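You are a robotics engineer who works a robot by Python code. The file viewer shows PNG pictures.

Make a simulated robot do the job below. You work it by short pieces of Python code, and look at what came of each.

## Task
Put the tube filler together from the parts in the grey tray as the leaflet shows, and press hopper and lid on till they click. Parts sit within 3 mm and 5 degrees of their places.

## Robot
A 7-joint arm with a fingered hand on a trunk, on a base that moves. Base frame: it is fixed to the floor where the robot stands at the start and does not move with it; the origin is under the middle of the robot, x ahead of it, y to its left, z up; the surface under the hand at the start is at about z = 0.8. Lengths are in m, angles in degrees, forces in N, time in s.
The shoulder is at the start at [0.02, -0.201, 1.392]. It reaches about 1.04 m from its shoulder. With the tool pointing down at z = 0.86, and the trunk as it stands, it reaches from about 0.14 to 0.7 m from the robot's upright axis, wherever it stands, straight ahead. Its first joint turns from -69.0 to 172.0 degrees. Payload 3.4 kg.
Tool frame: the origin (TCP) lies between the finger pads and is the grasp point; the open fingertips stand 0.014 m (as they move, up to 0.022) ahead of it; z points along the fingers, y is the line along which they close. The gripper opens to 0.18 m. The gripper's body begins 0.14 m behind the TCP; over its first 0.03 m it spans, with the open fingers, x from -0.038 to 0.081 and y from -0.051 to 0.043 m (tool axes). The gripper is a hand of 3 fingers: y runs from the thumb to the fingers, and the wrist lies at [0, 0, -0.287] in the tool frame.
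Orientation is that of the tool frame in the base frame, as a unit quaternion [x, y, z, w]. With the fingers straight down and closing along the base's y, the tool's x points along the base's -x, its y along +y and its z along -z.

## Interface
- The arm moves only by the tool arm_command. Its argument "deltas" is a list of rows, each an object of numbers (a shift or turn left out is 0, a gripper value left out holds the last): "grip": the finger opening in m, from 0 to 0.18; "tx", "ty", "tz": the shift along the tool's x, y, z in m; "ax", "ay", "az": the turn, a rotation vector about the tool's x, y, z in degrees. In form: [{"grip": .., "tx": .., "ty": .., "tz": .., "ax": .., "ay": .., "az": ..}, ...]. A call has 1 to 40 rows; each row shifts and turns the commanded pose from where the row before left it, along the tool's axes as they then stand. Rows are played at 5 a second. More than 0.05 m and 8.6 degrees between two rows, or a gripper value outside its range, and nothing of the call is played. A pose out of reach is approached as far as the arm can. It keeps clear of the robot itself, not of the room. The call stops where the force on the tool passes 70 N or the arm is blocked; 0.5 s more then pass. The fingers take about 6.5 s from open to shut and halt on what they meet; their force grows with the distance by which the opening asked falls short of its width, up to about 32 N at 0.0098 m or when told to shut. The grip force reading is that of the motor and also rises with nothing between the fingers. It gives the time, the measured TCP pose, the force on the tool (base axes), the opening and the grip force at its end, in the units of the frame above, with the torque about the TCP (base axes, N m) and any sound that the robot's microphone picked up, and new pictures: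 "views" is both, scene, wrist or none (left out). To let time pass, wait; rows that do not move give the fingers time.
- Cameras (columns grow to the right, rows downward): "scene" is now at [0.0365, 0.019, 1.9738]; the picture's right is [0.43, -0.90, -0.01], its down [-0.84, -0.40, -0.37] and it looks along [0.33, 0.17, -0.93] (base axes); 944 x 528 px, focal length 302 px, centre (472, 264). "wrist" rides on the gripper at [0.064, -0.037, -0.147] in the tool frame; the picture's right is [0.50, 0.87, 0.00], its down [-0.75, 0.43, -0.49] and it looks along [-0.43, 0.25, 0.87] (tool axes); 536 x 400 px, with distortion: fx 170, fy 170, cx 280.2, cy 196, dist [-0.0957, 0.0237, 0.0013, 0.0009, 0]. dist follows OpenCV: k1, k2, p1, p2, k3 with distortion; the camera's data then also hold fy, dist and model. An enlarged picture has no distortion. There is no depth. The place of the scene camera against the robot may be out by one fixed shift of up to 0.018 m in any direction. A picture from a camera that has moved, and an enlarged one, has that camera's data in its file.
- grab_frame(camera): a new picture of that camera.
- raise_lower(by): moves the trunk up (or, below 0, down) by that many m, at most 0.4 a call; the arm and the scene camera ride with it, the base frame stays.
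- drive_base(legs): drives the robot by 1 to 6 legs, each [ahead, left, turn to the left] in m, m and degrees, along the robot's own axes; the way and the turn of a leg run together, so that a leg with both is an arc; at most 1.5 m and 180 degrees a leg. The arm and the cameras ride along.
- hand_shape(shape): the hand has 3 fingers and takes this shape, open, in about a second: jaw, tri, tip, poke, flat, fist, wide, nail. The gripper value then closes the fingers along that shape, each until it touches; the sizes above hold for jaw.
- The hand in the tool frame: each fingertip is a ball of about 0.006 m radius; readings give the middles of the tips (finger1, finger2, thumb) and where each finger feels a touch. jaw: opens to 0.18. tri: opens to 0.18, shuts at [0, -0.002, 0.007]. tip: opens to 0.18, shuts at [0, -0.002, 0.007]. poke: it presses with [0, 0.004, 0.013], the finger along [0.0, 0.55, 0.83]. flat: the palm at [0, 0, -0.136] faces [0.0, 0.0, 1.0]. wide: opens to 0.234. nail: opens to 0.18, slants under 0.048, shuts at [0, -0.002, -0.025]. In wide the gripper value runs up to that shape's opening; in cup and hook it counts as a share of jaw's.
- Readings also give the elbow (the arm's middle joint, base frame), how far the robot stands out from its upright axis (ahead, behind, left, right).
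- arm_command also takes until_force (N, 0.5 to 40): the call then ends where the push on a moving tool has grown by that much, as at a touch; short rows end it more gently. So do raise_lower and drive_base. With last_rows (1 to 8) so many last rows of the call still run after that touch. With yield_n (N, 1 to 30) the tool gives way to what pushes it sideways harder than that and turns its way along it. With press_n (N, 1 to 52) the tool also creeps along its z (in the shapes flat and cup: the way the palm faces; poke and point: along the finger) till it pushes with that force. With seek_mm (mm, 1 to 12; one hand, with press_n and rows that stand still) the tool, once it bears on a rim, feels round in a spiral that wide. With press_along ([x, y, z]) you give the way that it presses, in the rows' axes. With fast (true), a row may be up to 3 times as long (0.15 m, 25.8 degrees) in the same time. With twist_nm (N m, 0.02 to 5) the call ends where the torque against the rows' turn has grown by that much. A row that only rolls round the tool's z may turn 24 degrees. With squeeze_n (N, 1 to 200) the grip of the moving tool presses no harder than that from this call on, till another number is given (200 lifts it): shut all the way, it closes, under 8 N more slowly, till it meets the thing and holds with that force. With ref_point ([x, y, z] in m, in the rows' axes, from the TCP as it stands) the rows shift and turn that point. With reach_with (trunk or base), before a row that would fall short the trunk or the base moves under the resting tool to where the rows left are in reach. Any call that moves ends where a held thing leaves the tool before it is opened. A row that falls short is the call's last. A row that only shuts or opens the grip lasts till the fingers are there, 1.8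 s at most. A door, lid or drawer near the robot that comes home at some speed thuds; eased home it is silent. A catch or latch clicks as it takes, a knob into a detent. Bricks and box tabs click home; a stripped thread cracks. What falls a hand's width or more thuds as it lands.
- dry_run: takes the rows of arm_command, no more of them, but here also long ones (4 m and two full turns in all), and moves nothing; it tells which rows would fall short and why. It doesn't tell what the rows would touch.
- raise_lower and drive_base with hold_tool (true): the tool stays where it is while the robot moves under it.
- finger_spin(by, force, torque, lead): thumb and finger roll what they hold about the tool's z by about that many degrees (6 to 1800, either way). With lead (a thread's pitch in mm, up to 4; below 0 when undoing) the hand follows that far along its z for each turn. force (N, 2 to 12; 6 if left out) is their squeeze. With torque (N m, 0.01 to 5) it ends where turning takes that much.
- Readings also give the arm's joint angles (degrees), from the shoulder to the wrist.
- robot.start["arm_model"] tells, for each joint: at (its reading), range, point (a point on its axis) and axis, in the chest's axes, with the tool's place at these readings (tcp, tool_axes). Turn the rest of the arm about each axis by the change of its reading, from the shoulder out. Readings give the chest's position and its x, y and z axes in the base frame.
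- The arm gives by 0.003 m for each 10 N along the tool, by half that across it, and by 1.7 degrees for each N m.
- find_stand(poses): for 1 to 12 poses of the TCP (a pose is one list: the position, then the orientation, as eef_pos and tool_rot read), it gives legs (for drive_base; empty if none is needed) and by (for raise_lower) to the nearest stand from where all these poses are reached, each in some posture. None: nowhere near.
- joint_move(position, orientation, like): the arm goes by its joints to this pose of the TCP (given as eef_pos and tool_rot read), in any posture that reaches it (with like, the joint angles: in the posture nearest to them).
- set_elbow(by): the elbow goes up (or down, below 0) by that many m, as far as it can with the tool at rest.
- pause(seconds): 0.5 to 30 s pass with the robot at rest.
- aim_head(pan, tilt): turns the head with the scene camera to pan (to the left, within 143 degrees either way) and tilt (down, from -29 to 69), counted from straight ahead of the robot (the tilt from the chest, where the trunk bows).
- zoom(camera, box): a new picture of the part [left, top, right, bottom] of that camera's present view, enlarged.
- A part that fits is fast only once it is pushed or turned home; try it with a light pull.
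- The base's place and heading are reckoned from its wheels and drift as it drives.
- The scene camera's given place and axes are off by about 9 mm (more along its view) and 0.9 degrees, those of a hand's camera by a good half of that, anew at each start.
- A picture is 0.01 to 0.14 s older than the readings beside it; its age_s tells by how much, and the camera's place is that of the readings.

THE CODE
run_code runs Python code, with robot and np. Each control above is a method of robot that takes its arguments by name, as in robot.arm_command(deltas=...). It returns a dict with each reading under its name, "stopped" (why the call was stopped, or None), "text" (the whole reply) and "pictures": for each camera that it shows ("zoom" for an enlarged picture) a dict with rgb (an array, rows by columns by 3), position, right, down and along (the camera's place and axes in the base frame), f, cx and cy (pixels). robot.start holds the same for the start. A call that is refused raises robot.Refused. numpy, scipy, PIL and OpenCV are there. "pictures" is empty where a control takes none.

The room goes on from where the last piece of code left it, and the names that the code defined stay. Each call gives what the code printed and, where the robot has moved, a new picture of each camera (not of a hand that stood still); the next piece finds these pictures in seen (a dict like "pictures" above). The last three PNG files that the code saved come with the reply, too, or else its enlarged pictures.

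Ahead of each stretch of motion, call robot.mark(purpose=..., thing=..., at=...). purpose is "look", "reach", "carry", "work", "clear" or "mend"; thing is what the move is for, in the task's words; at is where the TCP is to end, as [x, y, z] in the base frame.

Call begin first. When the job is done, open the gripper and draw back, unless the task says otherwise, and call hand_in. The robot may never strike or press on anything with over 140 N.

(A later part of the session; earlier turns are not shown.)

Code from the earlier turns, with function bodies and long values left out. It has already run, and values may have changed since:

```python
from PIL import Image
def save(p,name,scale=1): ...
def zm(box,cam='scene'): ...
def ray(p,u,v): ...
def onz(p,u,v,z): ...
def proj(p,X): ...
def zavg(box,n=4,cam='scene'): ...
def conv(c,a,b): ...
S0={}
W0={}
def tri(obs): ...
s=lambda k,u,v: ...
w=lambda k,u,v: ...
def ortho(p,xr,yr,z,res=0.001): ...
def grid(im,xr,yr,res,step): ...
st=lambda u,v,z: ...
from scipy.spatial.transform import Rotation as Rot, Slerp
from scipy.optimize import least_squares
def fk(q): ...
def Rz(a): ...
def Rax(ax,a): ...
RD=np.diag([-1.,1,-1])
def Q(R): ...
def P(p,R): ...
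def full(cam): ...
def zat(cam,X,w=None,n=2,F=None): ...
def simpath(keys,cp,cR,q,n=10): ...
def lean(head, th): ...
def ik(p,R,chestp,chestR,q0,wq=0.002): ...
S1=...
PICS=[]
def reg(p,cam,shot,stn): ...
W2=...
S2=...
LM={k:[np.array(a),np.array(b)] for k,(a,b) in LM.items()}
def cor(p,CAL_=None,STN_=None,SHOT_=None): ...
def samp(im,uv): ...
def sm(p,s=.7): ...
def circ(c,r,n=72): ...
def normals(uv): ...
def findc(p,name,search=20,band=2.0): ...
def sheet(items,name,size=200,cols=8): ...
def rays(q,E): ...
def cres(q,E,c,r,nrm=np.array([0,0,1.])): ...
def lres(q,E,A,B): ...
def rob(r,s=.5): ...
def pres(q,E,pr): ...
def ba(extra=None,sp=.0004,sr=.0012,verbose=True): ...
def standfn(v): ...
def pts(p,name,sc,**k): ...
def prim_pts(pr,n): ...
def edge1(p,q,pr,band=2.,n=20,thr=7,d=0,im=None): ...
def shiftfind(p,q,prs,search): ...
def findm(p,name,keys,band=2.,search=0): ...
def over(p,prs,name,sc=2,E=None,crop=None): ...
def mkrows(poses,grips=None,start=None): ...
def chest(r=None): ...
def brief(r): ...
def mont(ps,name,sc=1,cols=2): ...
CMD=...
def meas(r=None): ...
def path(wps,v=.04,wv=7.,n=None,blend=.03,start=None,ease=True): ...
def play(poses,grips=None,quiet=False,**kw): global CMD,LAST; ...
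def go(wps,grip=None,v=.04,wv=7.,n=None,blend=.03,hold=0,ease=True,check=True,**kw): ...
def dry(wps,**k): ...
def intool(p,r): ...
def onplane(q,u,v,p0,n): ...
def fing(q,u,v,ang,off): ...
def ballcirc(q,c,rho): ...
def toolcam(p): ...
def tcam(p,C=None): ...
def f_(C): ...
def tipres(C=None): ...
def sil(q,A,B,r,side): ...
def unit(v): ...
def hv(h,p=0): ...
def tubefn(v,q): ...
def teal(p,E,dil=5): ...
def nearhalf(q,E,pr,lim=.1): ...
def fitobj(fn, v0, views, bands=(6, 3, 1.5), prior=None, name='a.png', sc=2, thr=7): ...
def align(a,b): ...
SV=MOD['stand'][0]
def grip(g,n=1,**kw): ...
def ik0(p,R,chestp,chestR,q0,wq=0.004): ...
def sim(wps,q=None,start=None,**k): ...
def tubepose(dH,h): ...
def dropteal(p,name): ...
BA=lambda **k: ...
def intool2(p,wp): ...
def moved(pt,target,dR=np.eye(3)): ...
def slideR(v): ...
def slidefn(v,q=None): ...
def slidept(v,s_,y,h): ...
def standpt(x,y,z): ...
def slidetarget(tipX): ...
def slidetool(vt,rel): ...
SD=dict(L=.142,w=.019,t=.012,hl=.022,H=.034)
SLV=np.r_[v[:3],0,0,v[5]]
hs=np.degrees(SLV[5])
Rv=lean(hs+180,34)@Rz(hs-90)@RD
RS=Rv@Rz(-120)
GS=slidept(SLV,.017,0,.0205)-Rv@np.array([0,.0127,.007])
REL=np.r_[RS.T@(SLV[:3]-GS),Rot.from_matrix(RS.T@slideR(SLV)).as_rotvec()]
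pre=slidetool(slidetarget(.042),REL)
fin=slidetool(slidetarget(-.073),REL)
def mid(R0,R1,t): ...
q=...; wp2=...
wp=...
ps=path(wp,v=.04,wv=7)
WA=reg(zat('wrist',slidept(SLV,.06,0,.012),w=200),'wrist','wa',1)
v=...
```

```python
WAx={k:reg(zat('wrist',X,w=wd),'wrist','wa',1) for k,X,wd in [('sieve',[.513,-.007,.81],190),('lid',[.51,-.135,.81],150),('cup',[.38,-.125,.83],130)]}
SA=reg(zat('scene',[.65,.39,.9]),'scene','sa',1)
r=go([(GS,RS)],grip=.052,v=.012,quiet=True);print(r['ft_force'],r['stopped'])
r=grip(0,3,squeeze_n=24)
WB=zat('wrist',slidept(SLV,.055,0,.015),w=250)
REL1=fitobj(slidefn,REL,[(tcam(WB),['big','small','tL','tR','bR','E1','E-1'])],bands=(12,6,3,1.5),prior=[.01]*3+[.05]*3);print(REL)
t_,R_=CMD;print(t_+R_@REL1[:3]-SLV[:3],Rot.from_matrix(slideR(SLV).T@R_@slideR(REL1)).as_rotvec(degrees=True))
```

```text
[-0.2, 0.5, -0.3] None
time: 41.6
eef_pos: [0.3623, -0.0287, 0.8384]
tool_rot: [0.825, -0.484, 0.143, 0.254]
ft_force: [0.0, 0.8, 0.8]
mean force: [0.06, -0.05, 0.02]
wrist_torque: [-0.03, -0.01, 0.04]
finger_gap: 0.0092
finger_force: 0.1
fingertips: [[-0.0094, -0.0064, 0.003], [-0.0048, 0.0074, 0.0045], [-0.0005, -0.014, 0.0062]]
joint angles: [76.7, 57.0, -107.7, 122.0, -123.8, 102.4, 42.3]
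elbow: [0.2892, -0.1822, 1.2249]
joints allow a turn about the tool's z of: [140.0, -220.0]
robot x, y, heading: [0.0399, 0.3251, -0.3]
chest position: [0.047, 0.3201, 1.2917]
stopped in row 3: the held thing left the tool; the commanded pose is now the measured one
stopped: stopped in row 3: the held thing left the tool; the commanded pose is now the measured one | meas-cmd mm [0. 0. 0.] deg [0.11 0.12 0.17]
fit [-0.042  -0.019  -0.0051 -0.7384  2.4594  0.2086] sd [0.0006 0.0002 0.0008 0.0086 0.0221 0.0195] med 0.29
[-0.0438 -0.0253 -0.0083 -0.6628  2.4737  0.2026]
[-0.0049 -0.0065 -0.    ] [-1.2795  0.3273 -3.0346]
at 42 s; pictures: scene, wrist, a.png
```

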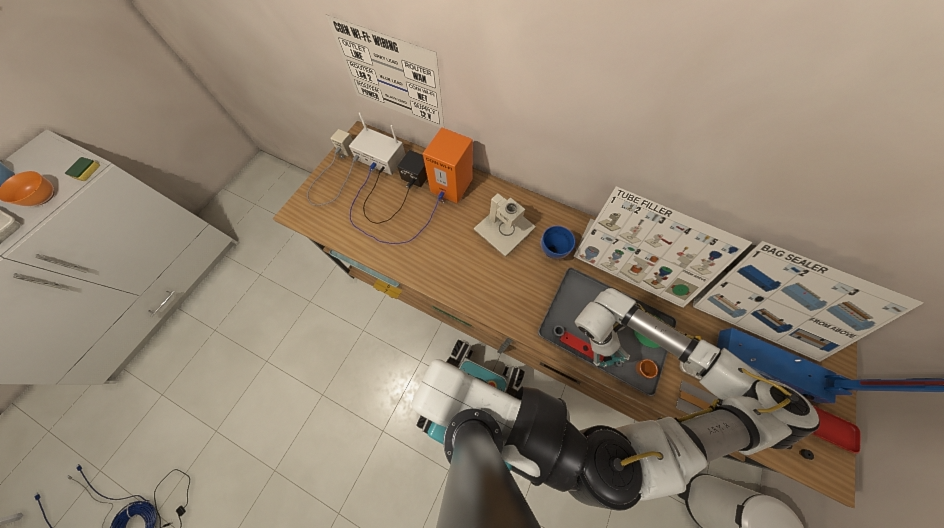

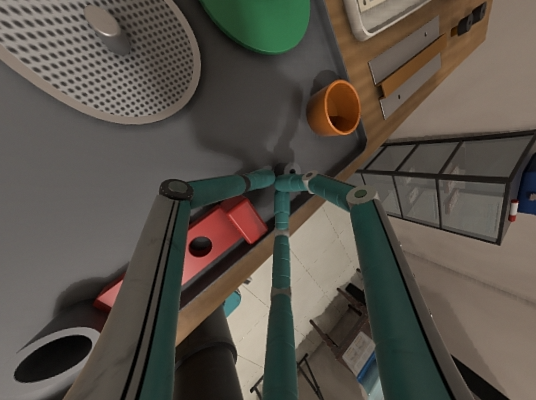

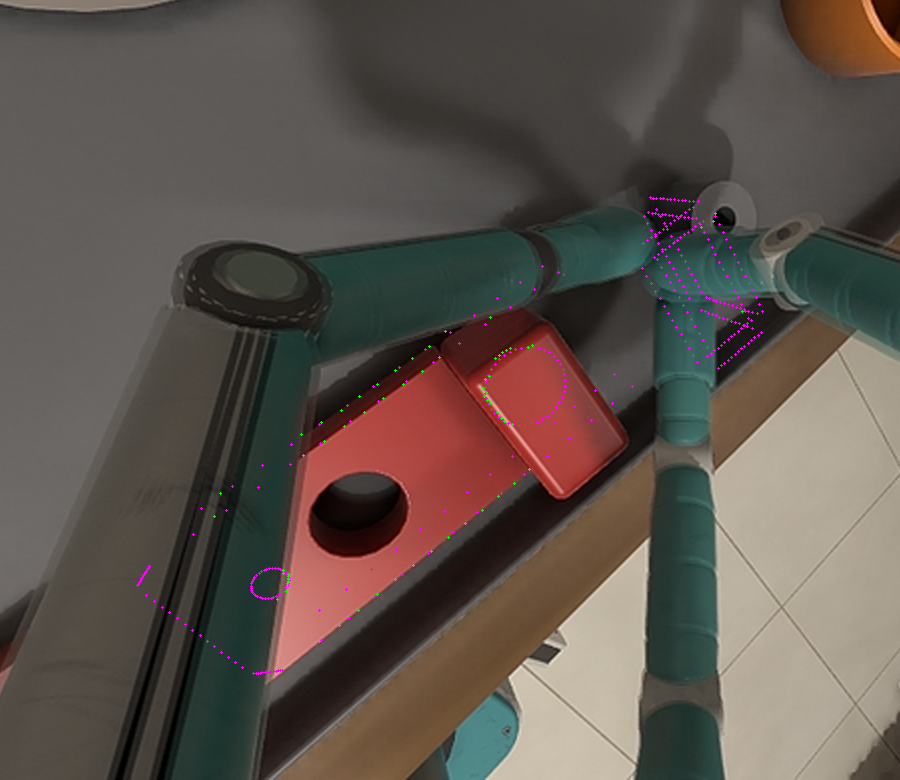

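```python
OLD={k:LM[k][0].copy() for k in LM}
for p,k in ((WAx['cup'],'cup'),(WAx['cup'],'pinholder')): findc(p,k,search=10)
findc(SA,'hopper',search=6);findm(SA,'stand',['ci','co','tF','tR','tL'],search=4)
WC={k:reg(zat('wrist',X,w=wd),'wrist','wc',1) for k,X,wd in [('slide',[.363,.04,.82],200),('cup',[.385,-.12,.83],130),('holder',[.366,.165,.83],160)]}
SC={k:reg(zat('scene',X),'scene','sc',1) for k,X in [('a',[.37,.05,.83]),('b',[.44,-.1,.83])]}
save(SC['a'],'a.png',1.5);mont(WC.values(),'b.png',1.2,3)
```

```text
at 42 s; pictures: a.png, b.png
```

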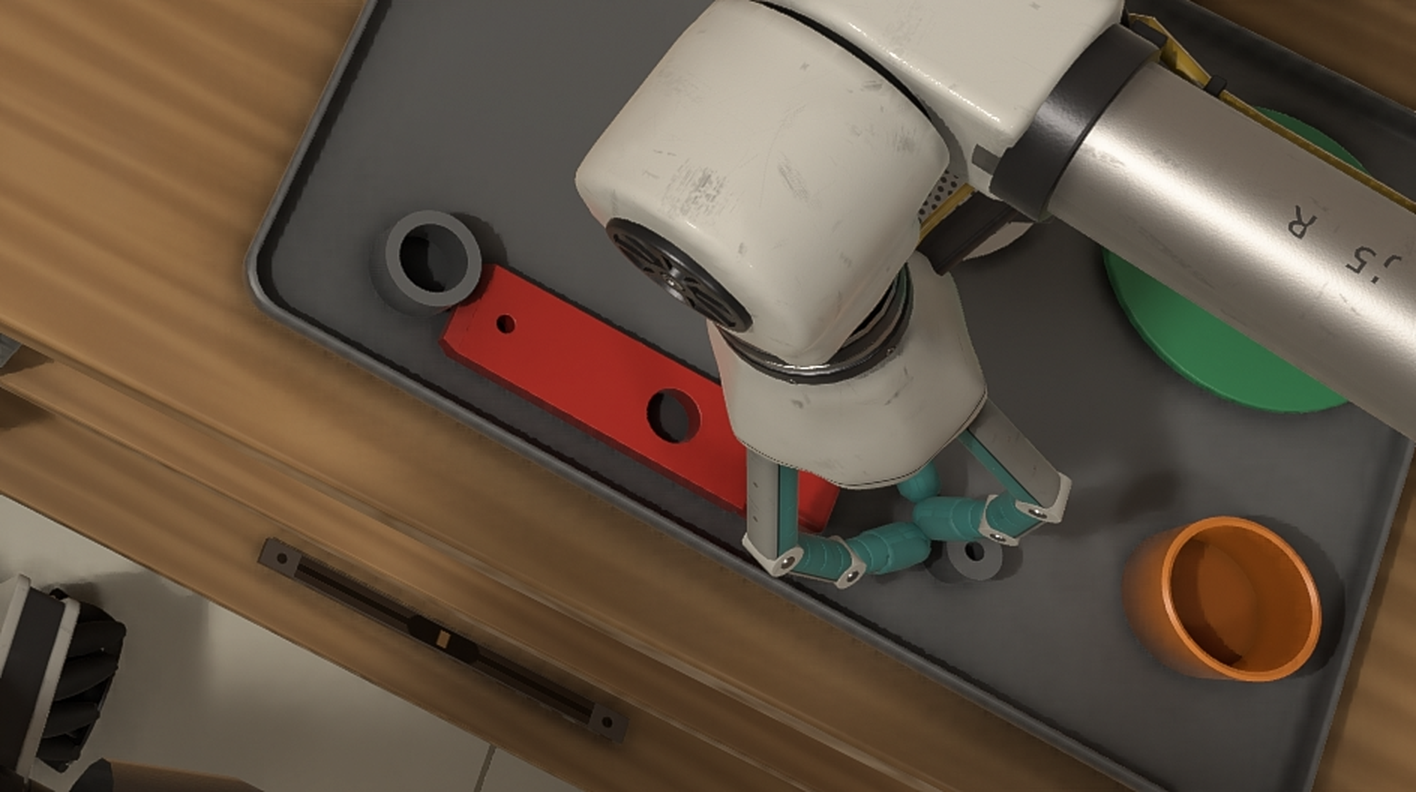

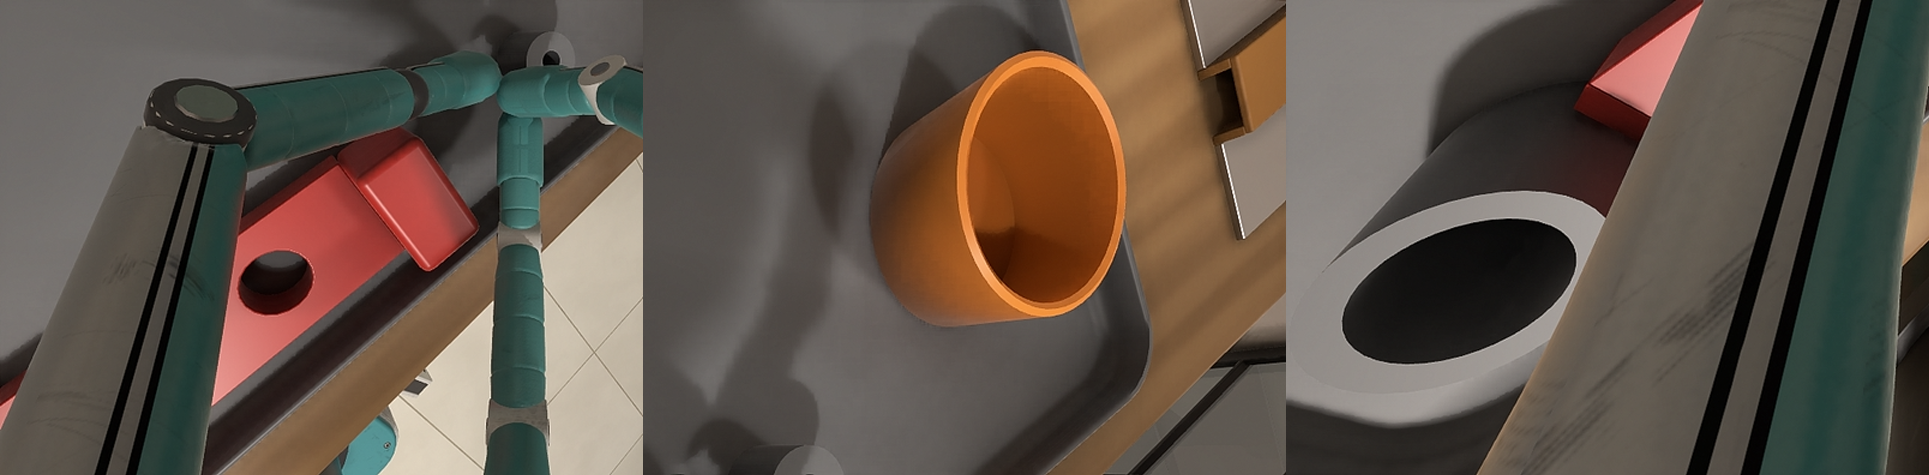

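```python
q=cor(SC['a']);NEW={k:onz(q,u/1.5,v_/1.5,LM[k][0][2]) for k,(u,v_) in dict(tubeholder=(433,258),small=(505,324),big=(673,415),cup=(1241,599),pinholder=(975,552)).items()}
for k in NEW: print(k,NEW[k],NEW[k]-OLD[k])
d=NEW['small']-NEW['big']
SLV=fitobj(slidefn,np.r_[NEW['big'],0,0,np.arctan2(d[1],d[0])],[(q,['big','small','tL'])],bands=(3,1.5),prior=[.01,.01,.00001,.0001,.0001,.05],name=None)
def slidegrip(v,phi,beta,h=.0215):
    # tool: thumb (-y) on the inner face (towards the tip); wrist leans to the slide's left by phi and to its tip by beta
    Rl=np.array([[0,-1,0],[-1,0,0],[0,0,-1.]]).T
    Rl=Rax([1,0,0],-phi)@Rl@Rax([1,0,0],-beta);R=slideR(v)@Rl
    return slidept(v,.011,0,h)-R@np.array([0,-.0048,.007]),R
for phi,beta in ((35,5),(30,7),(25,9)):
    GS,RS=slidegrip(SLV,phi,beta);REL=np.r_[RS.T@(SLV[:3]-GS),Rot.from_matrix(RS.T@slideR(SLV)).as_rotvec()]
    pre=slidetool(slidetarget(.042),REL);fin=slidetool(slidetarget(-.064),REL);print(phi,beta,np.linalg.det(RS).round(),GS-RS[:,2]*.287,pre[0]-pre[1][:,2]*.287)
    wp=[(CMD[0]+[0,.005,.04],mid(CMD[1],RS,.15)),(GS+[0,0,.045],RS),(GS,RS)]
    wp2=[(GS+[.01,0,.07],RS),(np.array([.62,.25,1.04]),Rz(35)@RS),(pre[0]+[-.01,-.03,.04],pre[1]),pre,fin]
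    q_=sim(wp);sim(wp2[:-1],q_,start=wp[-1]);dry(wp);dry(wp+wp2)
```

```text
tubeholder [0.3752 0.1623 0.83  ] [0.0095 0.0216 0.    ]
small [0.3671 0.127  0.817 ] [ 0.0025  0.0402 -0.    ]
big [0.3623 0.0593 0.8172] [-0.001   0.0404 -0.    ]
cup [ 0.3829 -0.1383  0.8384] [-0.0022  0.0113 -0.    ]
pinholder [ 0.3607 -0.0524  0.8264] [-0.0009  0.0218  0.    ]
fit [ 0.362   0.0588  0.8172  0.     -0.      1.4955] sd [0.0001 0.0001 0.     0.0001 0.0001 0.0021] med 0.16
35 5 1.0 [0.1924 0.0464 1.0669] [0.7572 0.2693 1.1979]
[ -45.   37.   20.  144. -158.   68.  -63.] travel [195. 118. 216.  22.  50.  48. 147.] maxstep 70 err 0.0359 elbow [-0.13 -0.11  1.06]
[  71.    5.  -49.   32. -107.   66. -145.] travel [122. 173.  98. 112.  52.  42. 217.] maxstep 27 err 0.0332 elbow [0.43 0.12 1.18]
would fall short: row 7, 8, 9, 10 (row 7: joint 3, 4 at its end (1 is at the shoulder); short by 0.002 m and 3.0 degrees; the last pose is in reach with the trunk moved by 0.05 m; with reach_with the robot looks for a place from which the rows are in reach)
would fall short: row 7, 8, 9, 10, 28, 29, 30 (row 7: joint 4 at its end (1 is at the shoulder); short by 0.004 m and 6.0 degrees; another posture of the arm reaches the last pose; with reach_with the robot looks for a place from which the rows are in reach)
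30 7 1.0 [0.2151 0.0549 1.0799] [0.7548 0.2934 1.2109]
[  45.   84.  -85.  144. -158.   71.   -7.] travel [103.  55. 102.  22.  37.  36.  79.] maxstep 29 err 0.0240 elbow [ 0.12 -0.25  1.24]
[  78.    5.  -70.   31.  -94.   63. -140.] travel [ 79.  86.  77. 113.  64.  31. 134.] maxstep 13 err 0.0250 elbow [0.44 0.12 1.21]
would fall short: row 8, 9, 10 (row 8: joint 4 at its end (1 is at the shoulder); short by 0.004 m and 6.0 degrees; the last pose is in reach with the trunk moved by 0.05 m; with reach_with the robot looks for a place from which the rows are in reach)
would fall short: row 8, 9, 10, 29, 30 (row 8: joint 4 at its end (1 is at the shoulder); short by 0.005 m and 6.0 degrees; another posture of the arm reaches the last pose; with reach_with the robot looks for a place from which the rows are in reach)
25 9 1.0 [0.239  0.0633 1.0905] [0.7527 0.3187 1.2215]
[  98.   74. -137.  143. -151.   72.    2.] travel [54. 35. 48. 23. 27. 32. 57.] maxstep 15 err 0.0101 elbow [ 0.2  -0.24  1.28]
[  87.    4. -103.   30.  -68.   57. -138.] travel [ 54.  82.  47. 115.  83.  32. 147.] maxstep 8 err 0.0108 elbow [0.45 0.13 1.26]
would fall short: row 9, 10 (row 9: joint 3, 4 at its end (1 is at the shoulder); short by 0.003 m and 3.0 degrees; another posture of the arm reaches the last pose; with reach_with the robot looks for a place from which the rows are in reach)
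would fall short: row 9 (row 9: joint 3, 4 at its end (1 is at the shoulder); short by 0.006 m and 7.0 degrees; another posture of the arm reaches the last pose; with reach_with the robot looks for a place from which the rows are in reach)
at 42 s; pictures: scene, wrist
```

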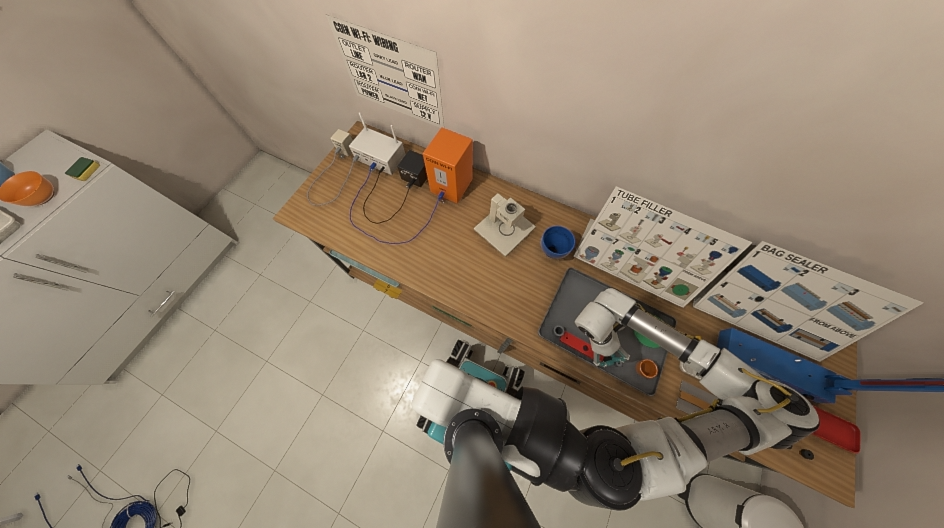

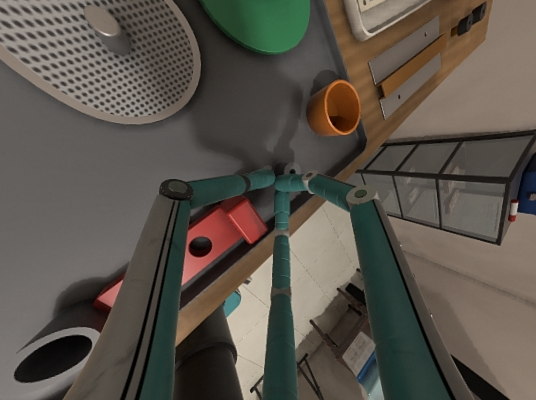

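```python
def slidegrip(v,phi,beta,h=.0215):
    Rl=np.array([[0,-1,0],[-1,0,0],[0,0,-1.]]).T
    Rl=Rax([1,0,0],-phi)@Rl@Rax([1,0,0],-beta);R=slideR(v)@Rl
    return slidept(v,.011,0.0005,h)-R@np.array([0,-.0065,.007]),R
GS,RS=slidegrip(SLV,22,10);REL=np.r_[RS.T@(SLV[:3]-GS),Rot.from_matrix(RS.T@slideR(SLV)).as_rotvec()]
robot.mark(purpose='mend',thing='slide',at=GS.tolist())
c0=CMD[0].copy();r=robot.raise_lower(by=.04);LAST=r;brief(r);CMD=list(meas(r));print(CMD[0]-c0)
pre=slidetool(slidetarget(.042),REL);fin=slidetool(slidetarget(-.064),REL)
wp=[(GS+[0,0,.03],RS),(GS,RS)];wp2=[(GS+[.01,0,.05],RS),(np.array([.62,.25,1.04]),Rz(35)@RS),(pre[0]+[-.01,-.03,.04],pre[1]),pre,fin]
q_=sim(wp);sim(wp2[:-1],q_,start=wp[-1]);dry(wp);dry(wp+wp2)
```

```text
time: 43.1
eef_pos: [0.3631, -0.0294, 0.8785]
tool_rot: [0.823, -0.487, 0.141, 0.256]
ft_force: [0.7, -0.2, -0.8]
wrist_torque: [-0.03, 0.03, -0.01]
finger_gap: 0.0
finger_force: 2.8
fingertips: [[0.0042, 0.0022, 0.008], [-0.0047, 0.0023, 0.0082], [0.0, -0.0061, 0.0071]]
joint angles: [57.9, 59.3, -85.2, 122.5, -130.6, 110.8, 34.7]
elbow: [0.25, -0.1887, 1.2166]
robot x, y, heading: [0.0398, 0.3251, -0.3]
chest position: [0.0434, 0.3186, 1.3322]
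[ 0.0008 -0.0007  0.0401]
[  57.   76.  -97.  136. -151.   75.   -9.] travel [ 4. 20. 12. 20. 20. 36. 45.] maxstep 3 err 0.0000 elbow [ 0.16 -0.24  1.26]
[  78.   -2.  -74.   20.  -99.   62. -141.] travel [ 30.  83.  23. 123.  52.  32. 132.] maxstep 8 err 0.0000 elbow [0.44 0.17 1.26]
every row is in reach
every row is in reach
at 43 s; pictures: scene, wrist
```

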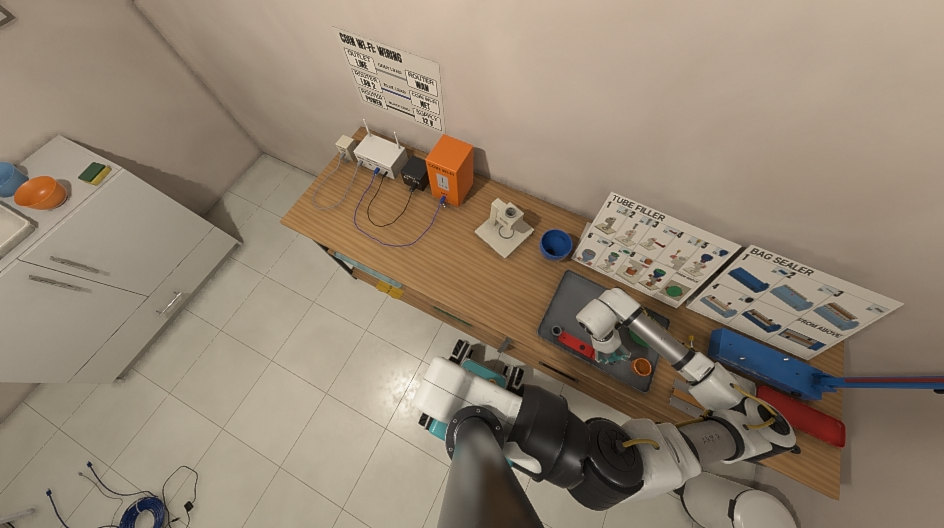

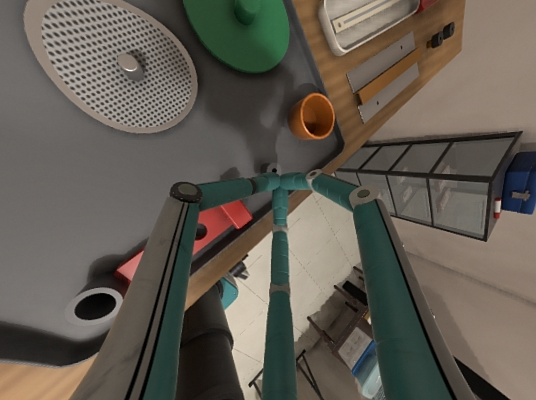

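```python
r=go([(GS+[0,0,.04],RS)],grip=.046)
WD=zat('wrist',slidept(SLV,.06,0,.012),w=200);print(toolcam(WD)[0]-CMD[0])
t_,R_=CMD;rel=np.r_[R_.T@(SLV[:3]-t_),Rot.from_matrix(R_.T@slideR(SLV)).as_rotvec()]
v=fitobj(slidefn,rel,[(tcam(WD),['big','small','tL','tR','E1','E-1'])],bands=(8,3,1.5),prior=[.01]*3+[.01]*3)
print(t_+R_@v[:3]-SLV[:3],Rot.from_matrix(slideR(SLV).T@R_@slideR(v)).as_rotvec(degrees=True), t_+R_@slidept(v,.011,0,.02)-slidept(SLV,.011,0,.02))
```

```text
time: 46.6
eef_pos: [0.3547, 0.0096, 0.8758]
tool_rot: [0.977, -0.051, 0.188, 0.091]
ft_force: [0.0, 0.7, 0.3]
wrist_torque: [0.0, -0.01, -0.01]
finger_gap: 0.0476
finger_force: 0.1
fingertips: [[0.0253, 0.0148, 0.0071], [-0.0245, 0.015, 0.007], [-0.0002, -0.0297, 0.0076]]
joint angles: [59.2, 78.7, -92.8, 141.4, -145.3, 78.8, -11.1]
elbow: [0.1529, -0.2451, 1.2754]
joints allow a turn about the tool's z of: [190.0, -160.0]
robot x, y, heading: [0.0398, 0.3251, -0.3]
chest position: [0.0426, 0.3189, 1.3325]
stopped: None | meas-cmd mm [0.  1.6 1.7] deg [ 0.13 -0.12  0.32]
[ 0.0004 -0.0005 -0.    ]
fit [-0.0178 -0.0587  0.0452 -1.9097  1.9645 -0.2051] sd [0.0001 0.0001 0.0003 0.0063 0.0067 0.0091] med 0.26
[ 0.0004 -0.0013 -0.0005] [-0.0143 -0.1904 -0.2901] [ 0.0002 -0.0013 -0.0006]
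at 47 s; pictures: scene, wrist, a.png
```

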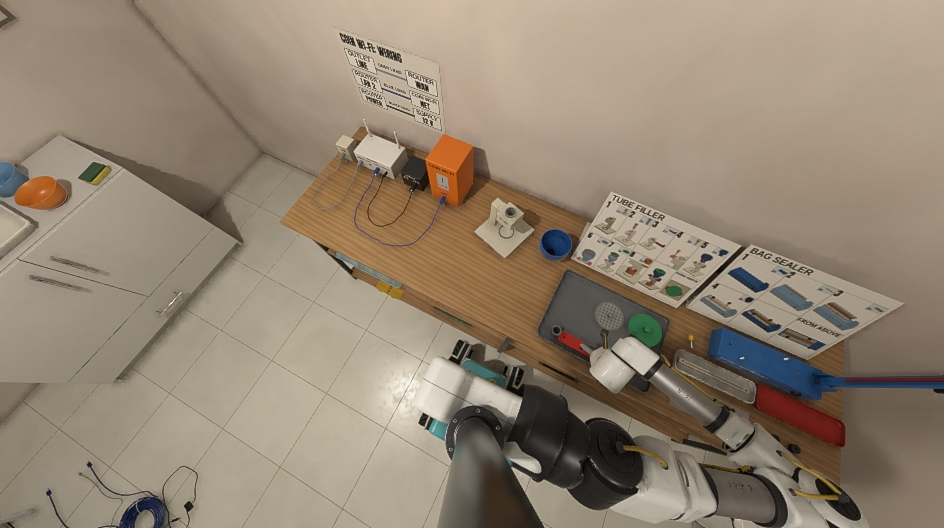

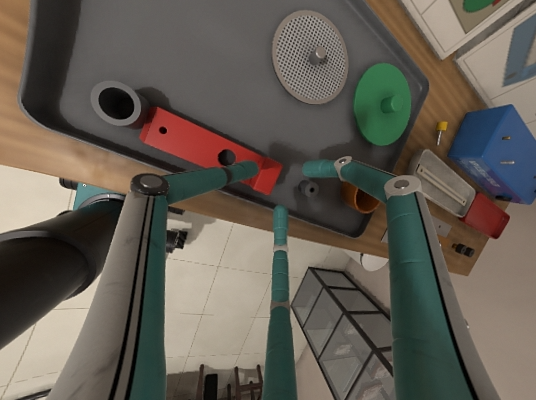

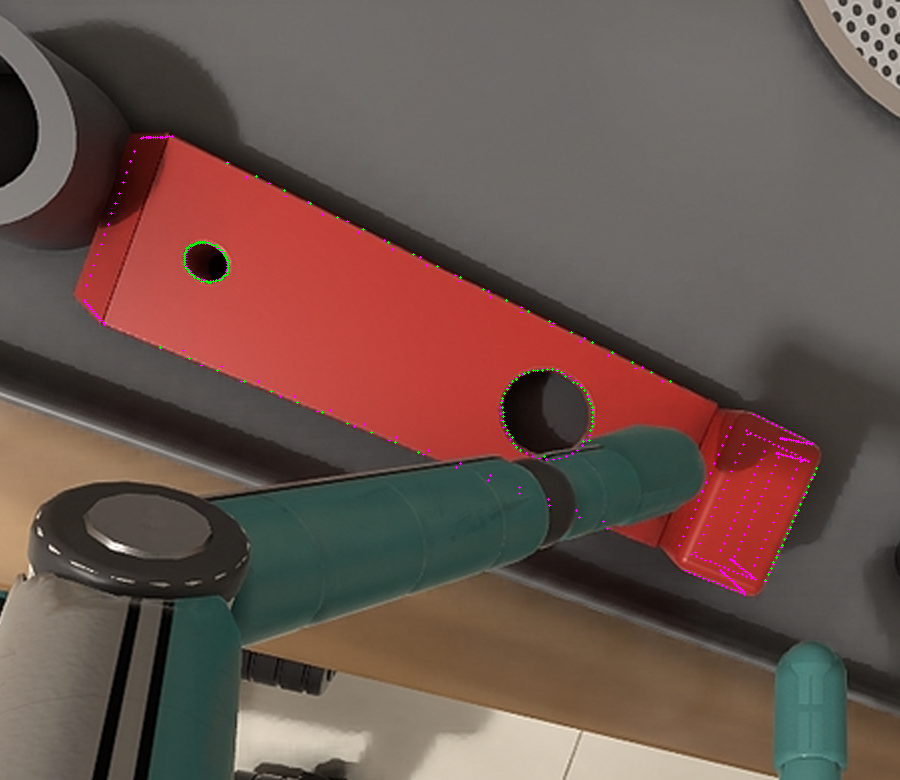

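```python
dS=t_+R_@slidept(v,.011,0,.02)-slidept(SLV,.011,0,.02)
WD.update(shot='wd',stn=1)
WDx={k:reg(zat('wrist',X,w=wd),'wrist','wd',1) for k,X,wd in [('sieve',[.515,.005,.81],130),('lid',[.51,-.125,.81],120),('pin',[.55,-.28,.81],90)]}
SDx={k:reg(zat('scene',X,n=3),'scene','sd',1) for k,X in [('a',[.52,-.13,.81]),('stand',[.65,.39,.9])]}
ims=[]
for z in (.812,.816,.820,.824):
    ims.append(np.hstack([grid(ortho(cor(p),(.30,.35),yr,z,.0002),(.30,.35),yr,.0002,.01) for p,yr in ((SC['a'],(.08,.13)),(WD,(.08,.13)),(WC['slide'],(.0,.05)),(SC['a'],(.0,.05)))]))
mont(ims,'a.png',1,1)
```

```text
at 47 s; pictures: a.png
```

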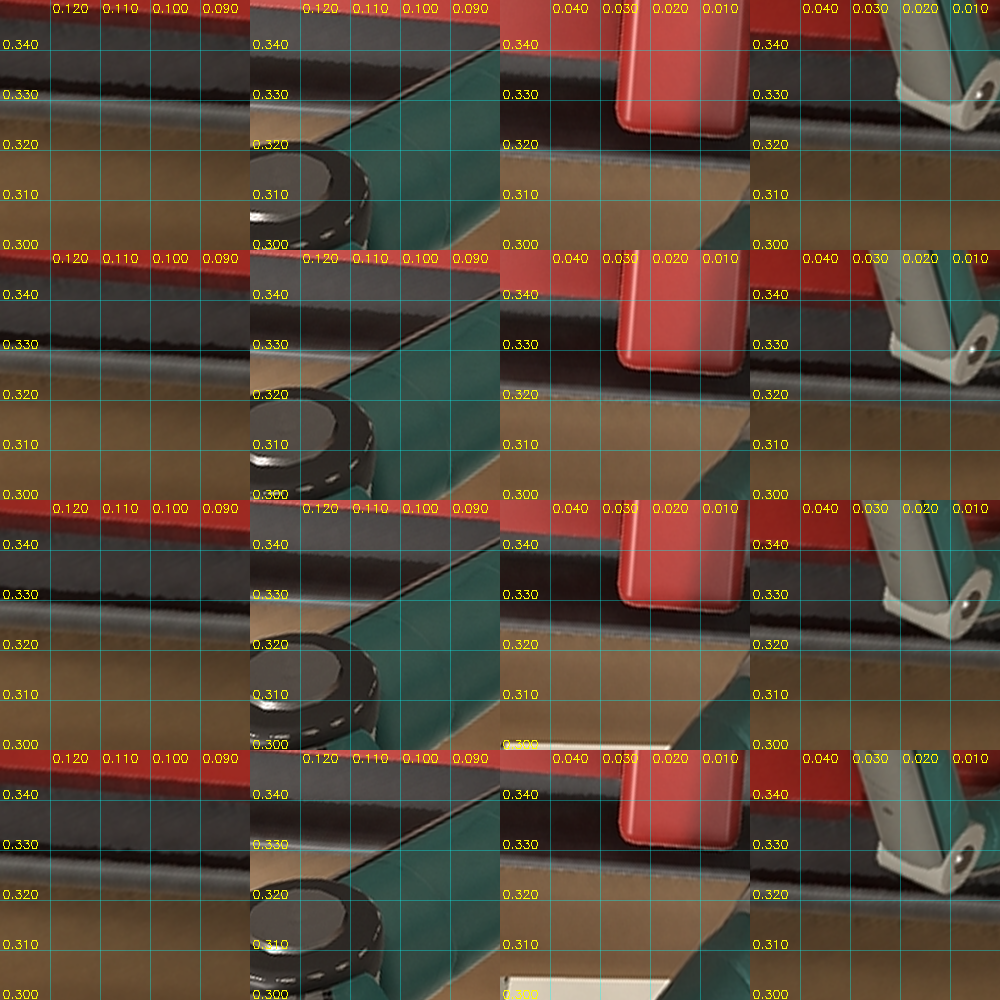

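```python
r=go([(GS+dS+[0,0,.0008],RS)],grip=.044,v=.005,until_force=3,quiet=True);print(r['ft_force'],r['stopped'],r['eef_pos'],CMD[0],r.get('touch'))
if not r['stopped']:
    r=grip(0,3,squeeze_n=7)
    WB=zat('wrist',slidept(SLV,.06,0,.015),w=230)
    t_,R_=CMD;rel=np.r_[R_.T@(SLV[:3]+dS-t_),Rot.from_matrix(R_.T@slideR(SLV)).as_rotvec()]
    REL1=fitobj(slidefn,rel,[(tcam(WB),['big','small','tL','tR','E1','E-1'])],bands=(12,6,3,1.5),prior=[.01]*3+[.05]*3)
    print(t_+R_@REL1[:3]-SLV[:3]-dS,Rot.from_matrix(slideR(SLV).T@R_@slideR(REL1)).as_rotvec(degrees=True))
```

```text
[0.9, 0.1, 2.2] None [0.355, 0.0067, 0.8359] [0.3549 0.0067 0.8343] [None, None, [-0.0038, -0.0298, 0.0133]]
time: 52.4
eef_pos: [0.3551, 0.0085, 0.8349]
tool_rot: [0.977, -0.052, 0.187, 0.091]
ft_force: [-0.6, -0.9, 0.1]
mean force: [-0.22, -0.66, 1.84]
wrist_torque: [0.06, -0.01, 0.0]
finger_gap: 0.0216
finger_force: 6.2
fingertips: [[0.0022, 0.0082, 0.0077], [-0.0096, 0.0087, 0.0046], [-0.0002, -0.0228, 0.0071]]
touch: [[0.0006, 0.0044, 0.0056], [-0.0081, 0.0043, 0.005], [-0.0009, -0.0195, 0.0081]]
joint angles: [55.1, 76.1, -94.6, 137.2, -150.6, 75.7, -9.2]
elbow: [0.1607, -0.2391, 1.2605]
joints allow a turn about the tool's z of: [190.0, -180.0]
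robot x, y, heading: [0.0399, 0.3251, -0.3]
chest position: [0.0425, 0.3187, 1.3324]
stopped: None | meas-cmd mm [0.2 1.8 0.6] deg [ 0.16 -0.02  0.2 ]
fit [-0.0054 -0.0559  0.0145 -1.885   1.8655 -0.1521] sd [0.0003 0.0002 0.0007 0.0218 0.0158 0.0331] med 0.24
[ 0.0006  0.0013 -0.0065] [ 2.0341 -5.6412 -1.6185]
at 52 s; pictures: scene, wrist, a.png
```

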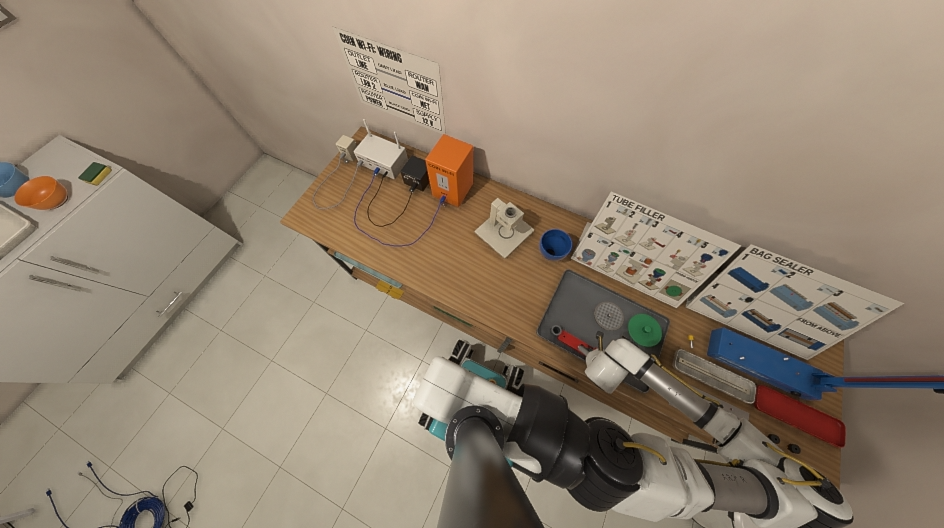

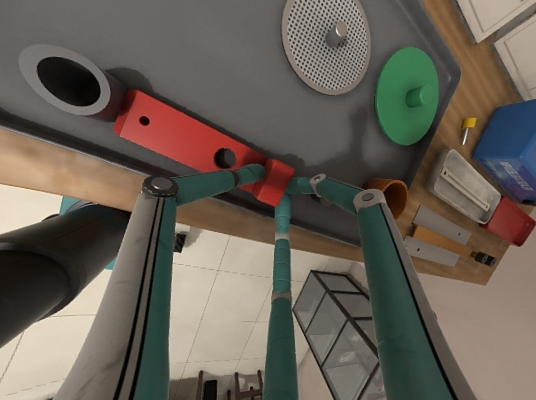

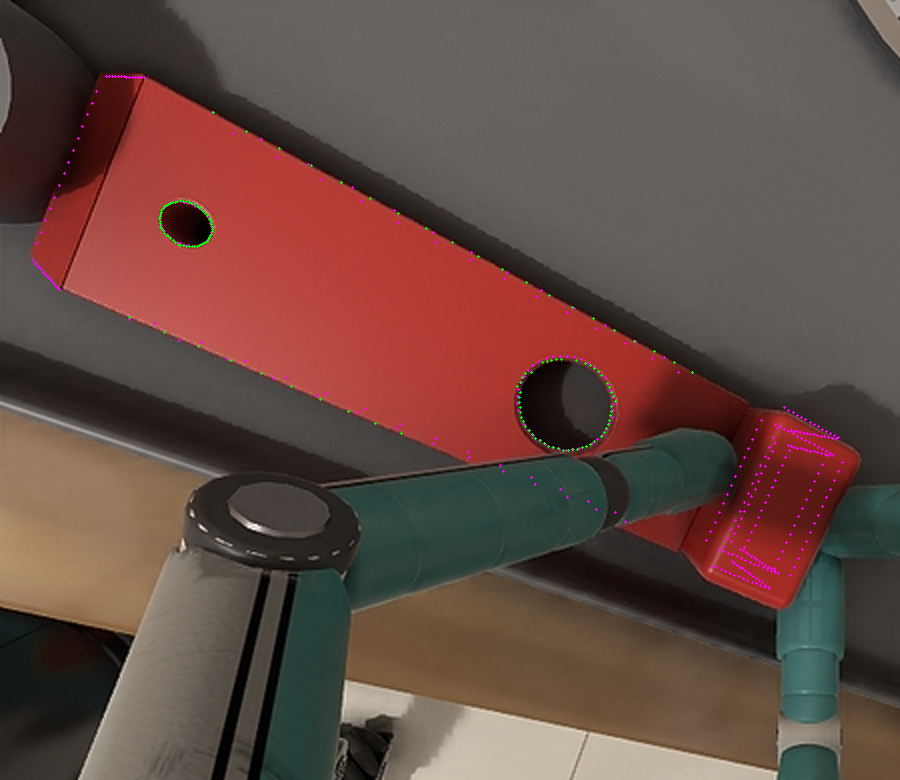

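```python
def fitslide(qs,rel,keys,search=25,name='a.png',pr=.06,extra=[]):
    v=np.array(rel,float);O=[]
    for q in qs:
        D=slidefn(v,q)
        for k in ('big','small'):
            if k in keys: O.append((q,k,proj(q,D[k][1])[0]+shiftfind(q,q,[D[k]],search)))
    r=least_squares(lambda x:np.concatenate([proj(q,slidefn(x)[k][1])[0]-u for q,k,u in O]+[(slidept(x,.011,0,.02)-slidept(v,.011,0,.02))/.002,(x[3:]-v[3:])/.05]),v,x_scale=.001)
    return fitobj(slidefn,r.x,[(q,keys+extra) for q in qs],bands=(7,4,2,1.5),prior=[.005]*3+[pr]*3,name=name)
def show(rel,ref):
    t_,R_=CMD;print('handle',(t_+R_@slidept(rel,.011,0,.02)).round(4),'tip',(t_+R_@slidept(rel,.142,0,.006)).round(4),'roll,pitch,yaw',Rot.from_matrix(slideR(ref).T@R_@slideR(rel)).as_rotvec(degrees=True))
KS=['big','small','tL','tR','E1','E-1','hR1','hR-1']
REL1=fitslide([tcam(WB)],rel,KS,name='b.png');show(REL1,SLV)
robot.mark(purpose='carry',thing='slide',at=fin[0].tolist())
r=grip(0,2,squeeze_n=12,quiet=True);print(r['finger_force'],r['fingertips'],r.get('touch'),r['stopped'])
if not r['stopped']:
    r=go([(CMD[0]+[.002,-.008,.012],RS),(CMD[0]+[.02,-.01,.04],RS)],v=.012,blend=.008)
    WB2=zat('wrist',CMD[0]+CMD[1]@slidept(REL1,.065,0,.015),w=230)
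    REL2=fitslide([tcam(WB2)],REL1,KS);show(REL2,SLV)
```

```text
fit [-0.0055 -0.0559  0.0146 -1.8951  1.8702 -0.138 ] sd [0.0003 0.0001 0.0007 0.0111 0.0141 0.0131] med 0.23
handle [0.358  0.0125 0.8134] tip [0.3716 0.1436 0.8124] roll,pitch,yaw [ 1.1956 -5.6869 -1.6997]
8.5 [[0.0015, 0.0071, 0.007], [-0.0089, 0.0081, 0.0048], [-0.0002, -0.0228, 0.0071]] [[0.0008, 0.0033, 0.0063], [-0.0073, 0.0036, 0.0052], [-0.0007, -0.0191, 0.0073]] None
time: 54.8
eef_pos: [0.3759, -0.0028, 0.8759]
tool_rot: [0.976, -0.052, 0.188, 0.092]
ft_force: [-0.1, 0.0, -1.4]
wrist_torque: [-0.07, 0.05, 0.0]
finger_gap: 0.023
finger_force: 12.2
fingertips: [[-0.0002, 0.0051, 0.0059], [-0.0094, 0.0055, 0.0044], [-0.0004, -0.0233, 0.0074]]
touch: [[-0.0011, 0.0034, 0.0061], [-0.0067, 0.0023, 0.0051], [-0.0007, -0.0211, 0.0065]]
joint angles: [59.4, 79.5, -90.7, 138.1, -142.8, 76.3, -14.9]
elbow: [0.1486, -0.2466, 1.2779]
joints allow a turn about the tool's z of: [190.0, -160.0]
robot x, y, heading: [0.0399, 0.3251, -0.3]
chest position: [0.0427, 0.3188, 1.3325]
stopped: None | meas-cmd mm [1.  0.5 1.6] deg [ 0.03 -0.14  0.18]
fit [-0.0017 -0.0565  0.0133 -2.0395  1.8588 -0.3583] sd [0.0002 0.0001 0.0006 0.0077 0.0096 0.0105] med 0.27
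handle [0.3764 0.0052 0.8638] tip [0.4039 0.1318 0.8402] roll,pitch,yaw [ 2.4438  4.0611 -8.2475]
at 55 s; pictures: scene, wrist, b.png, a.png
```

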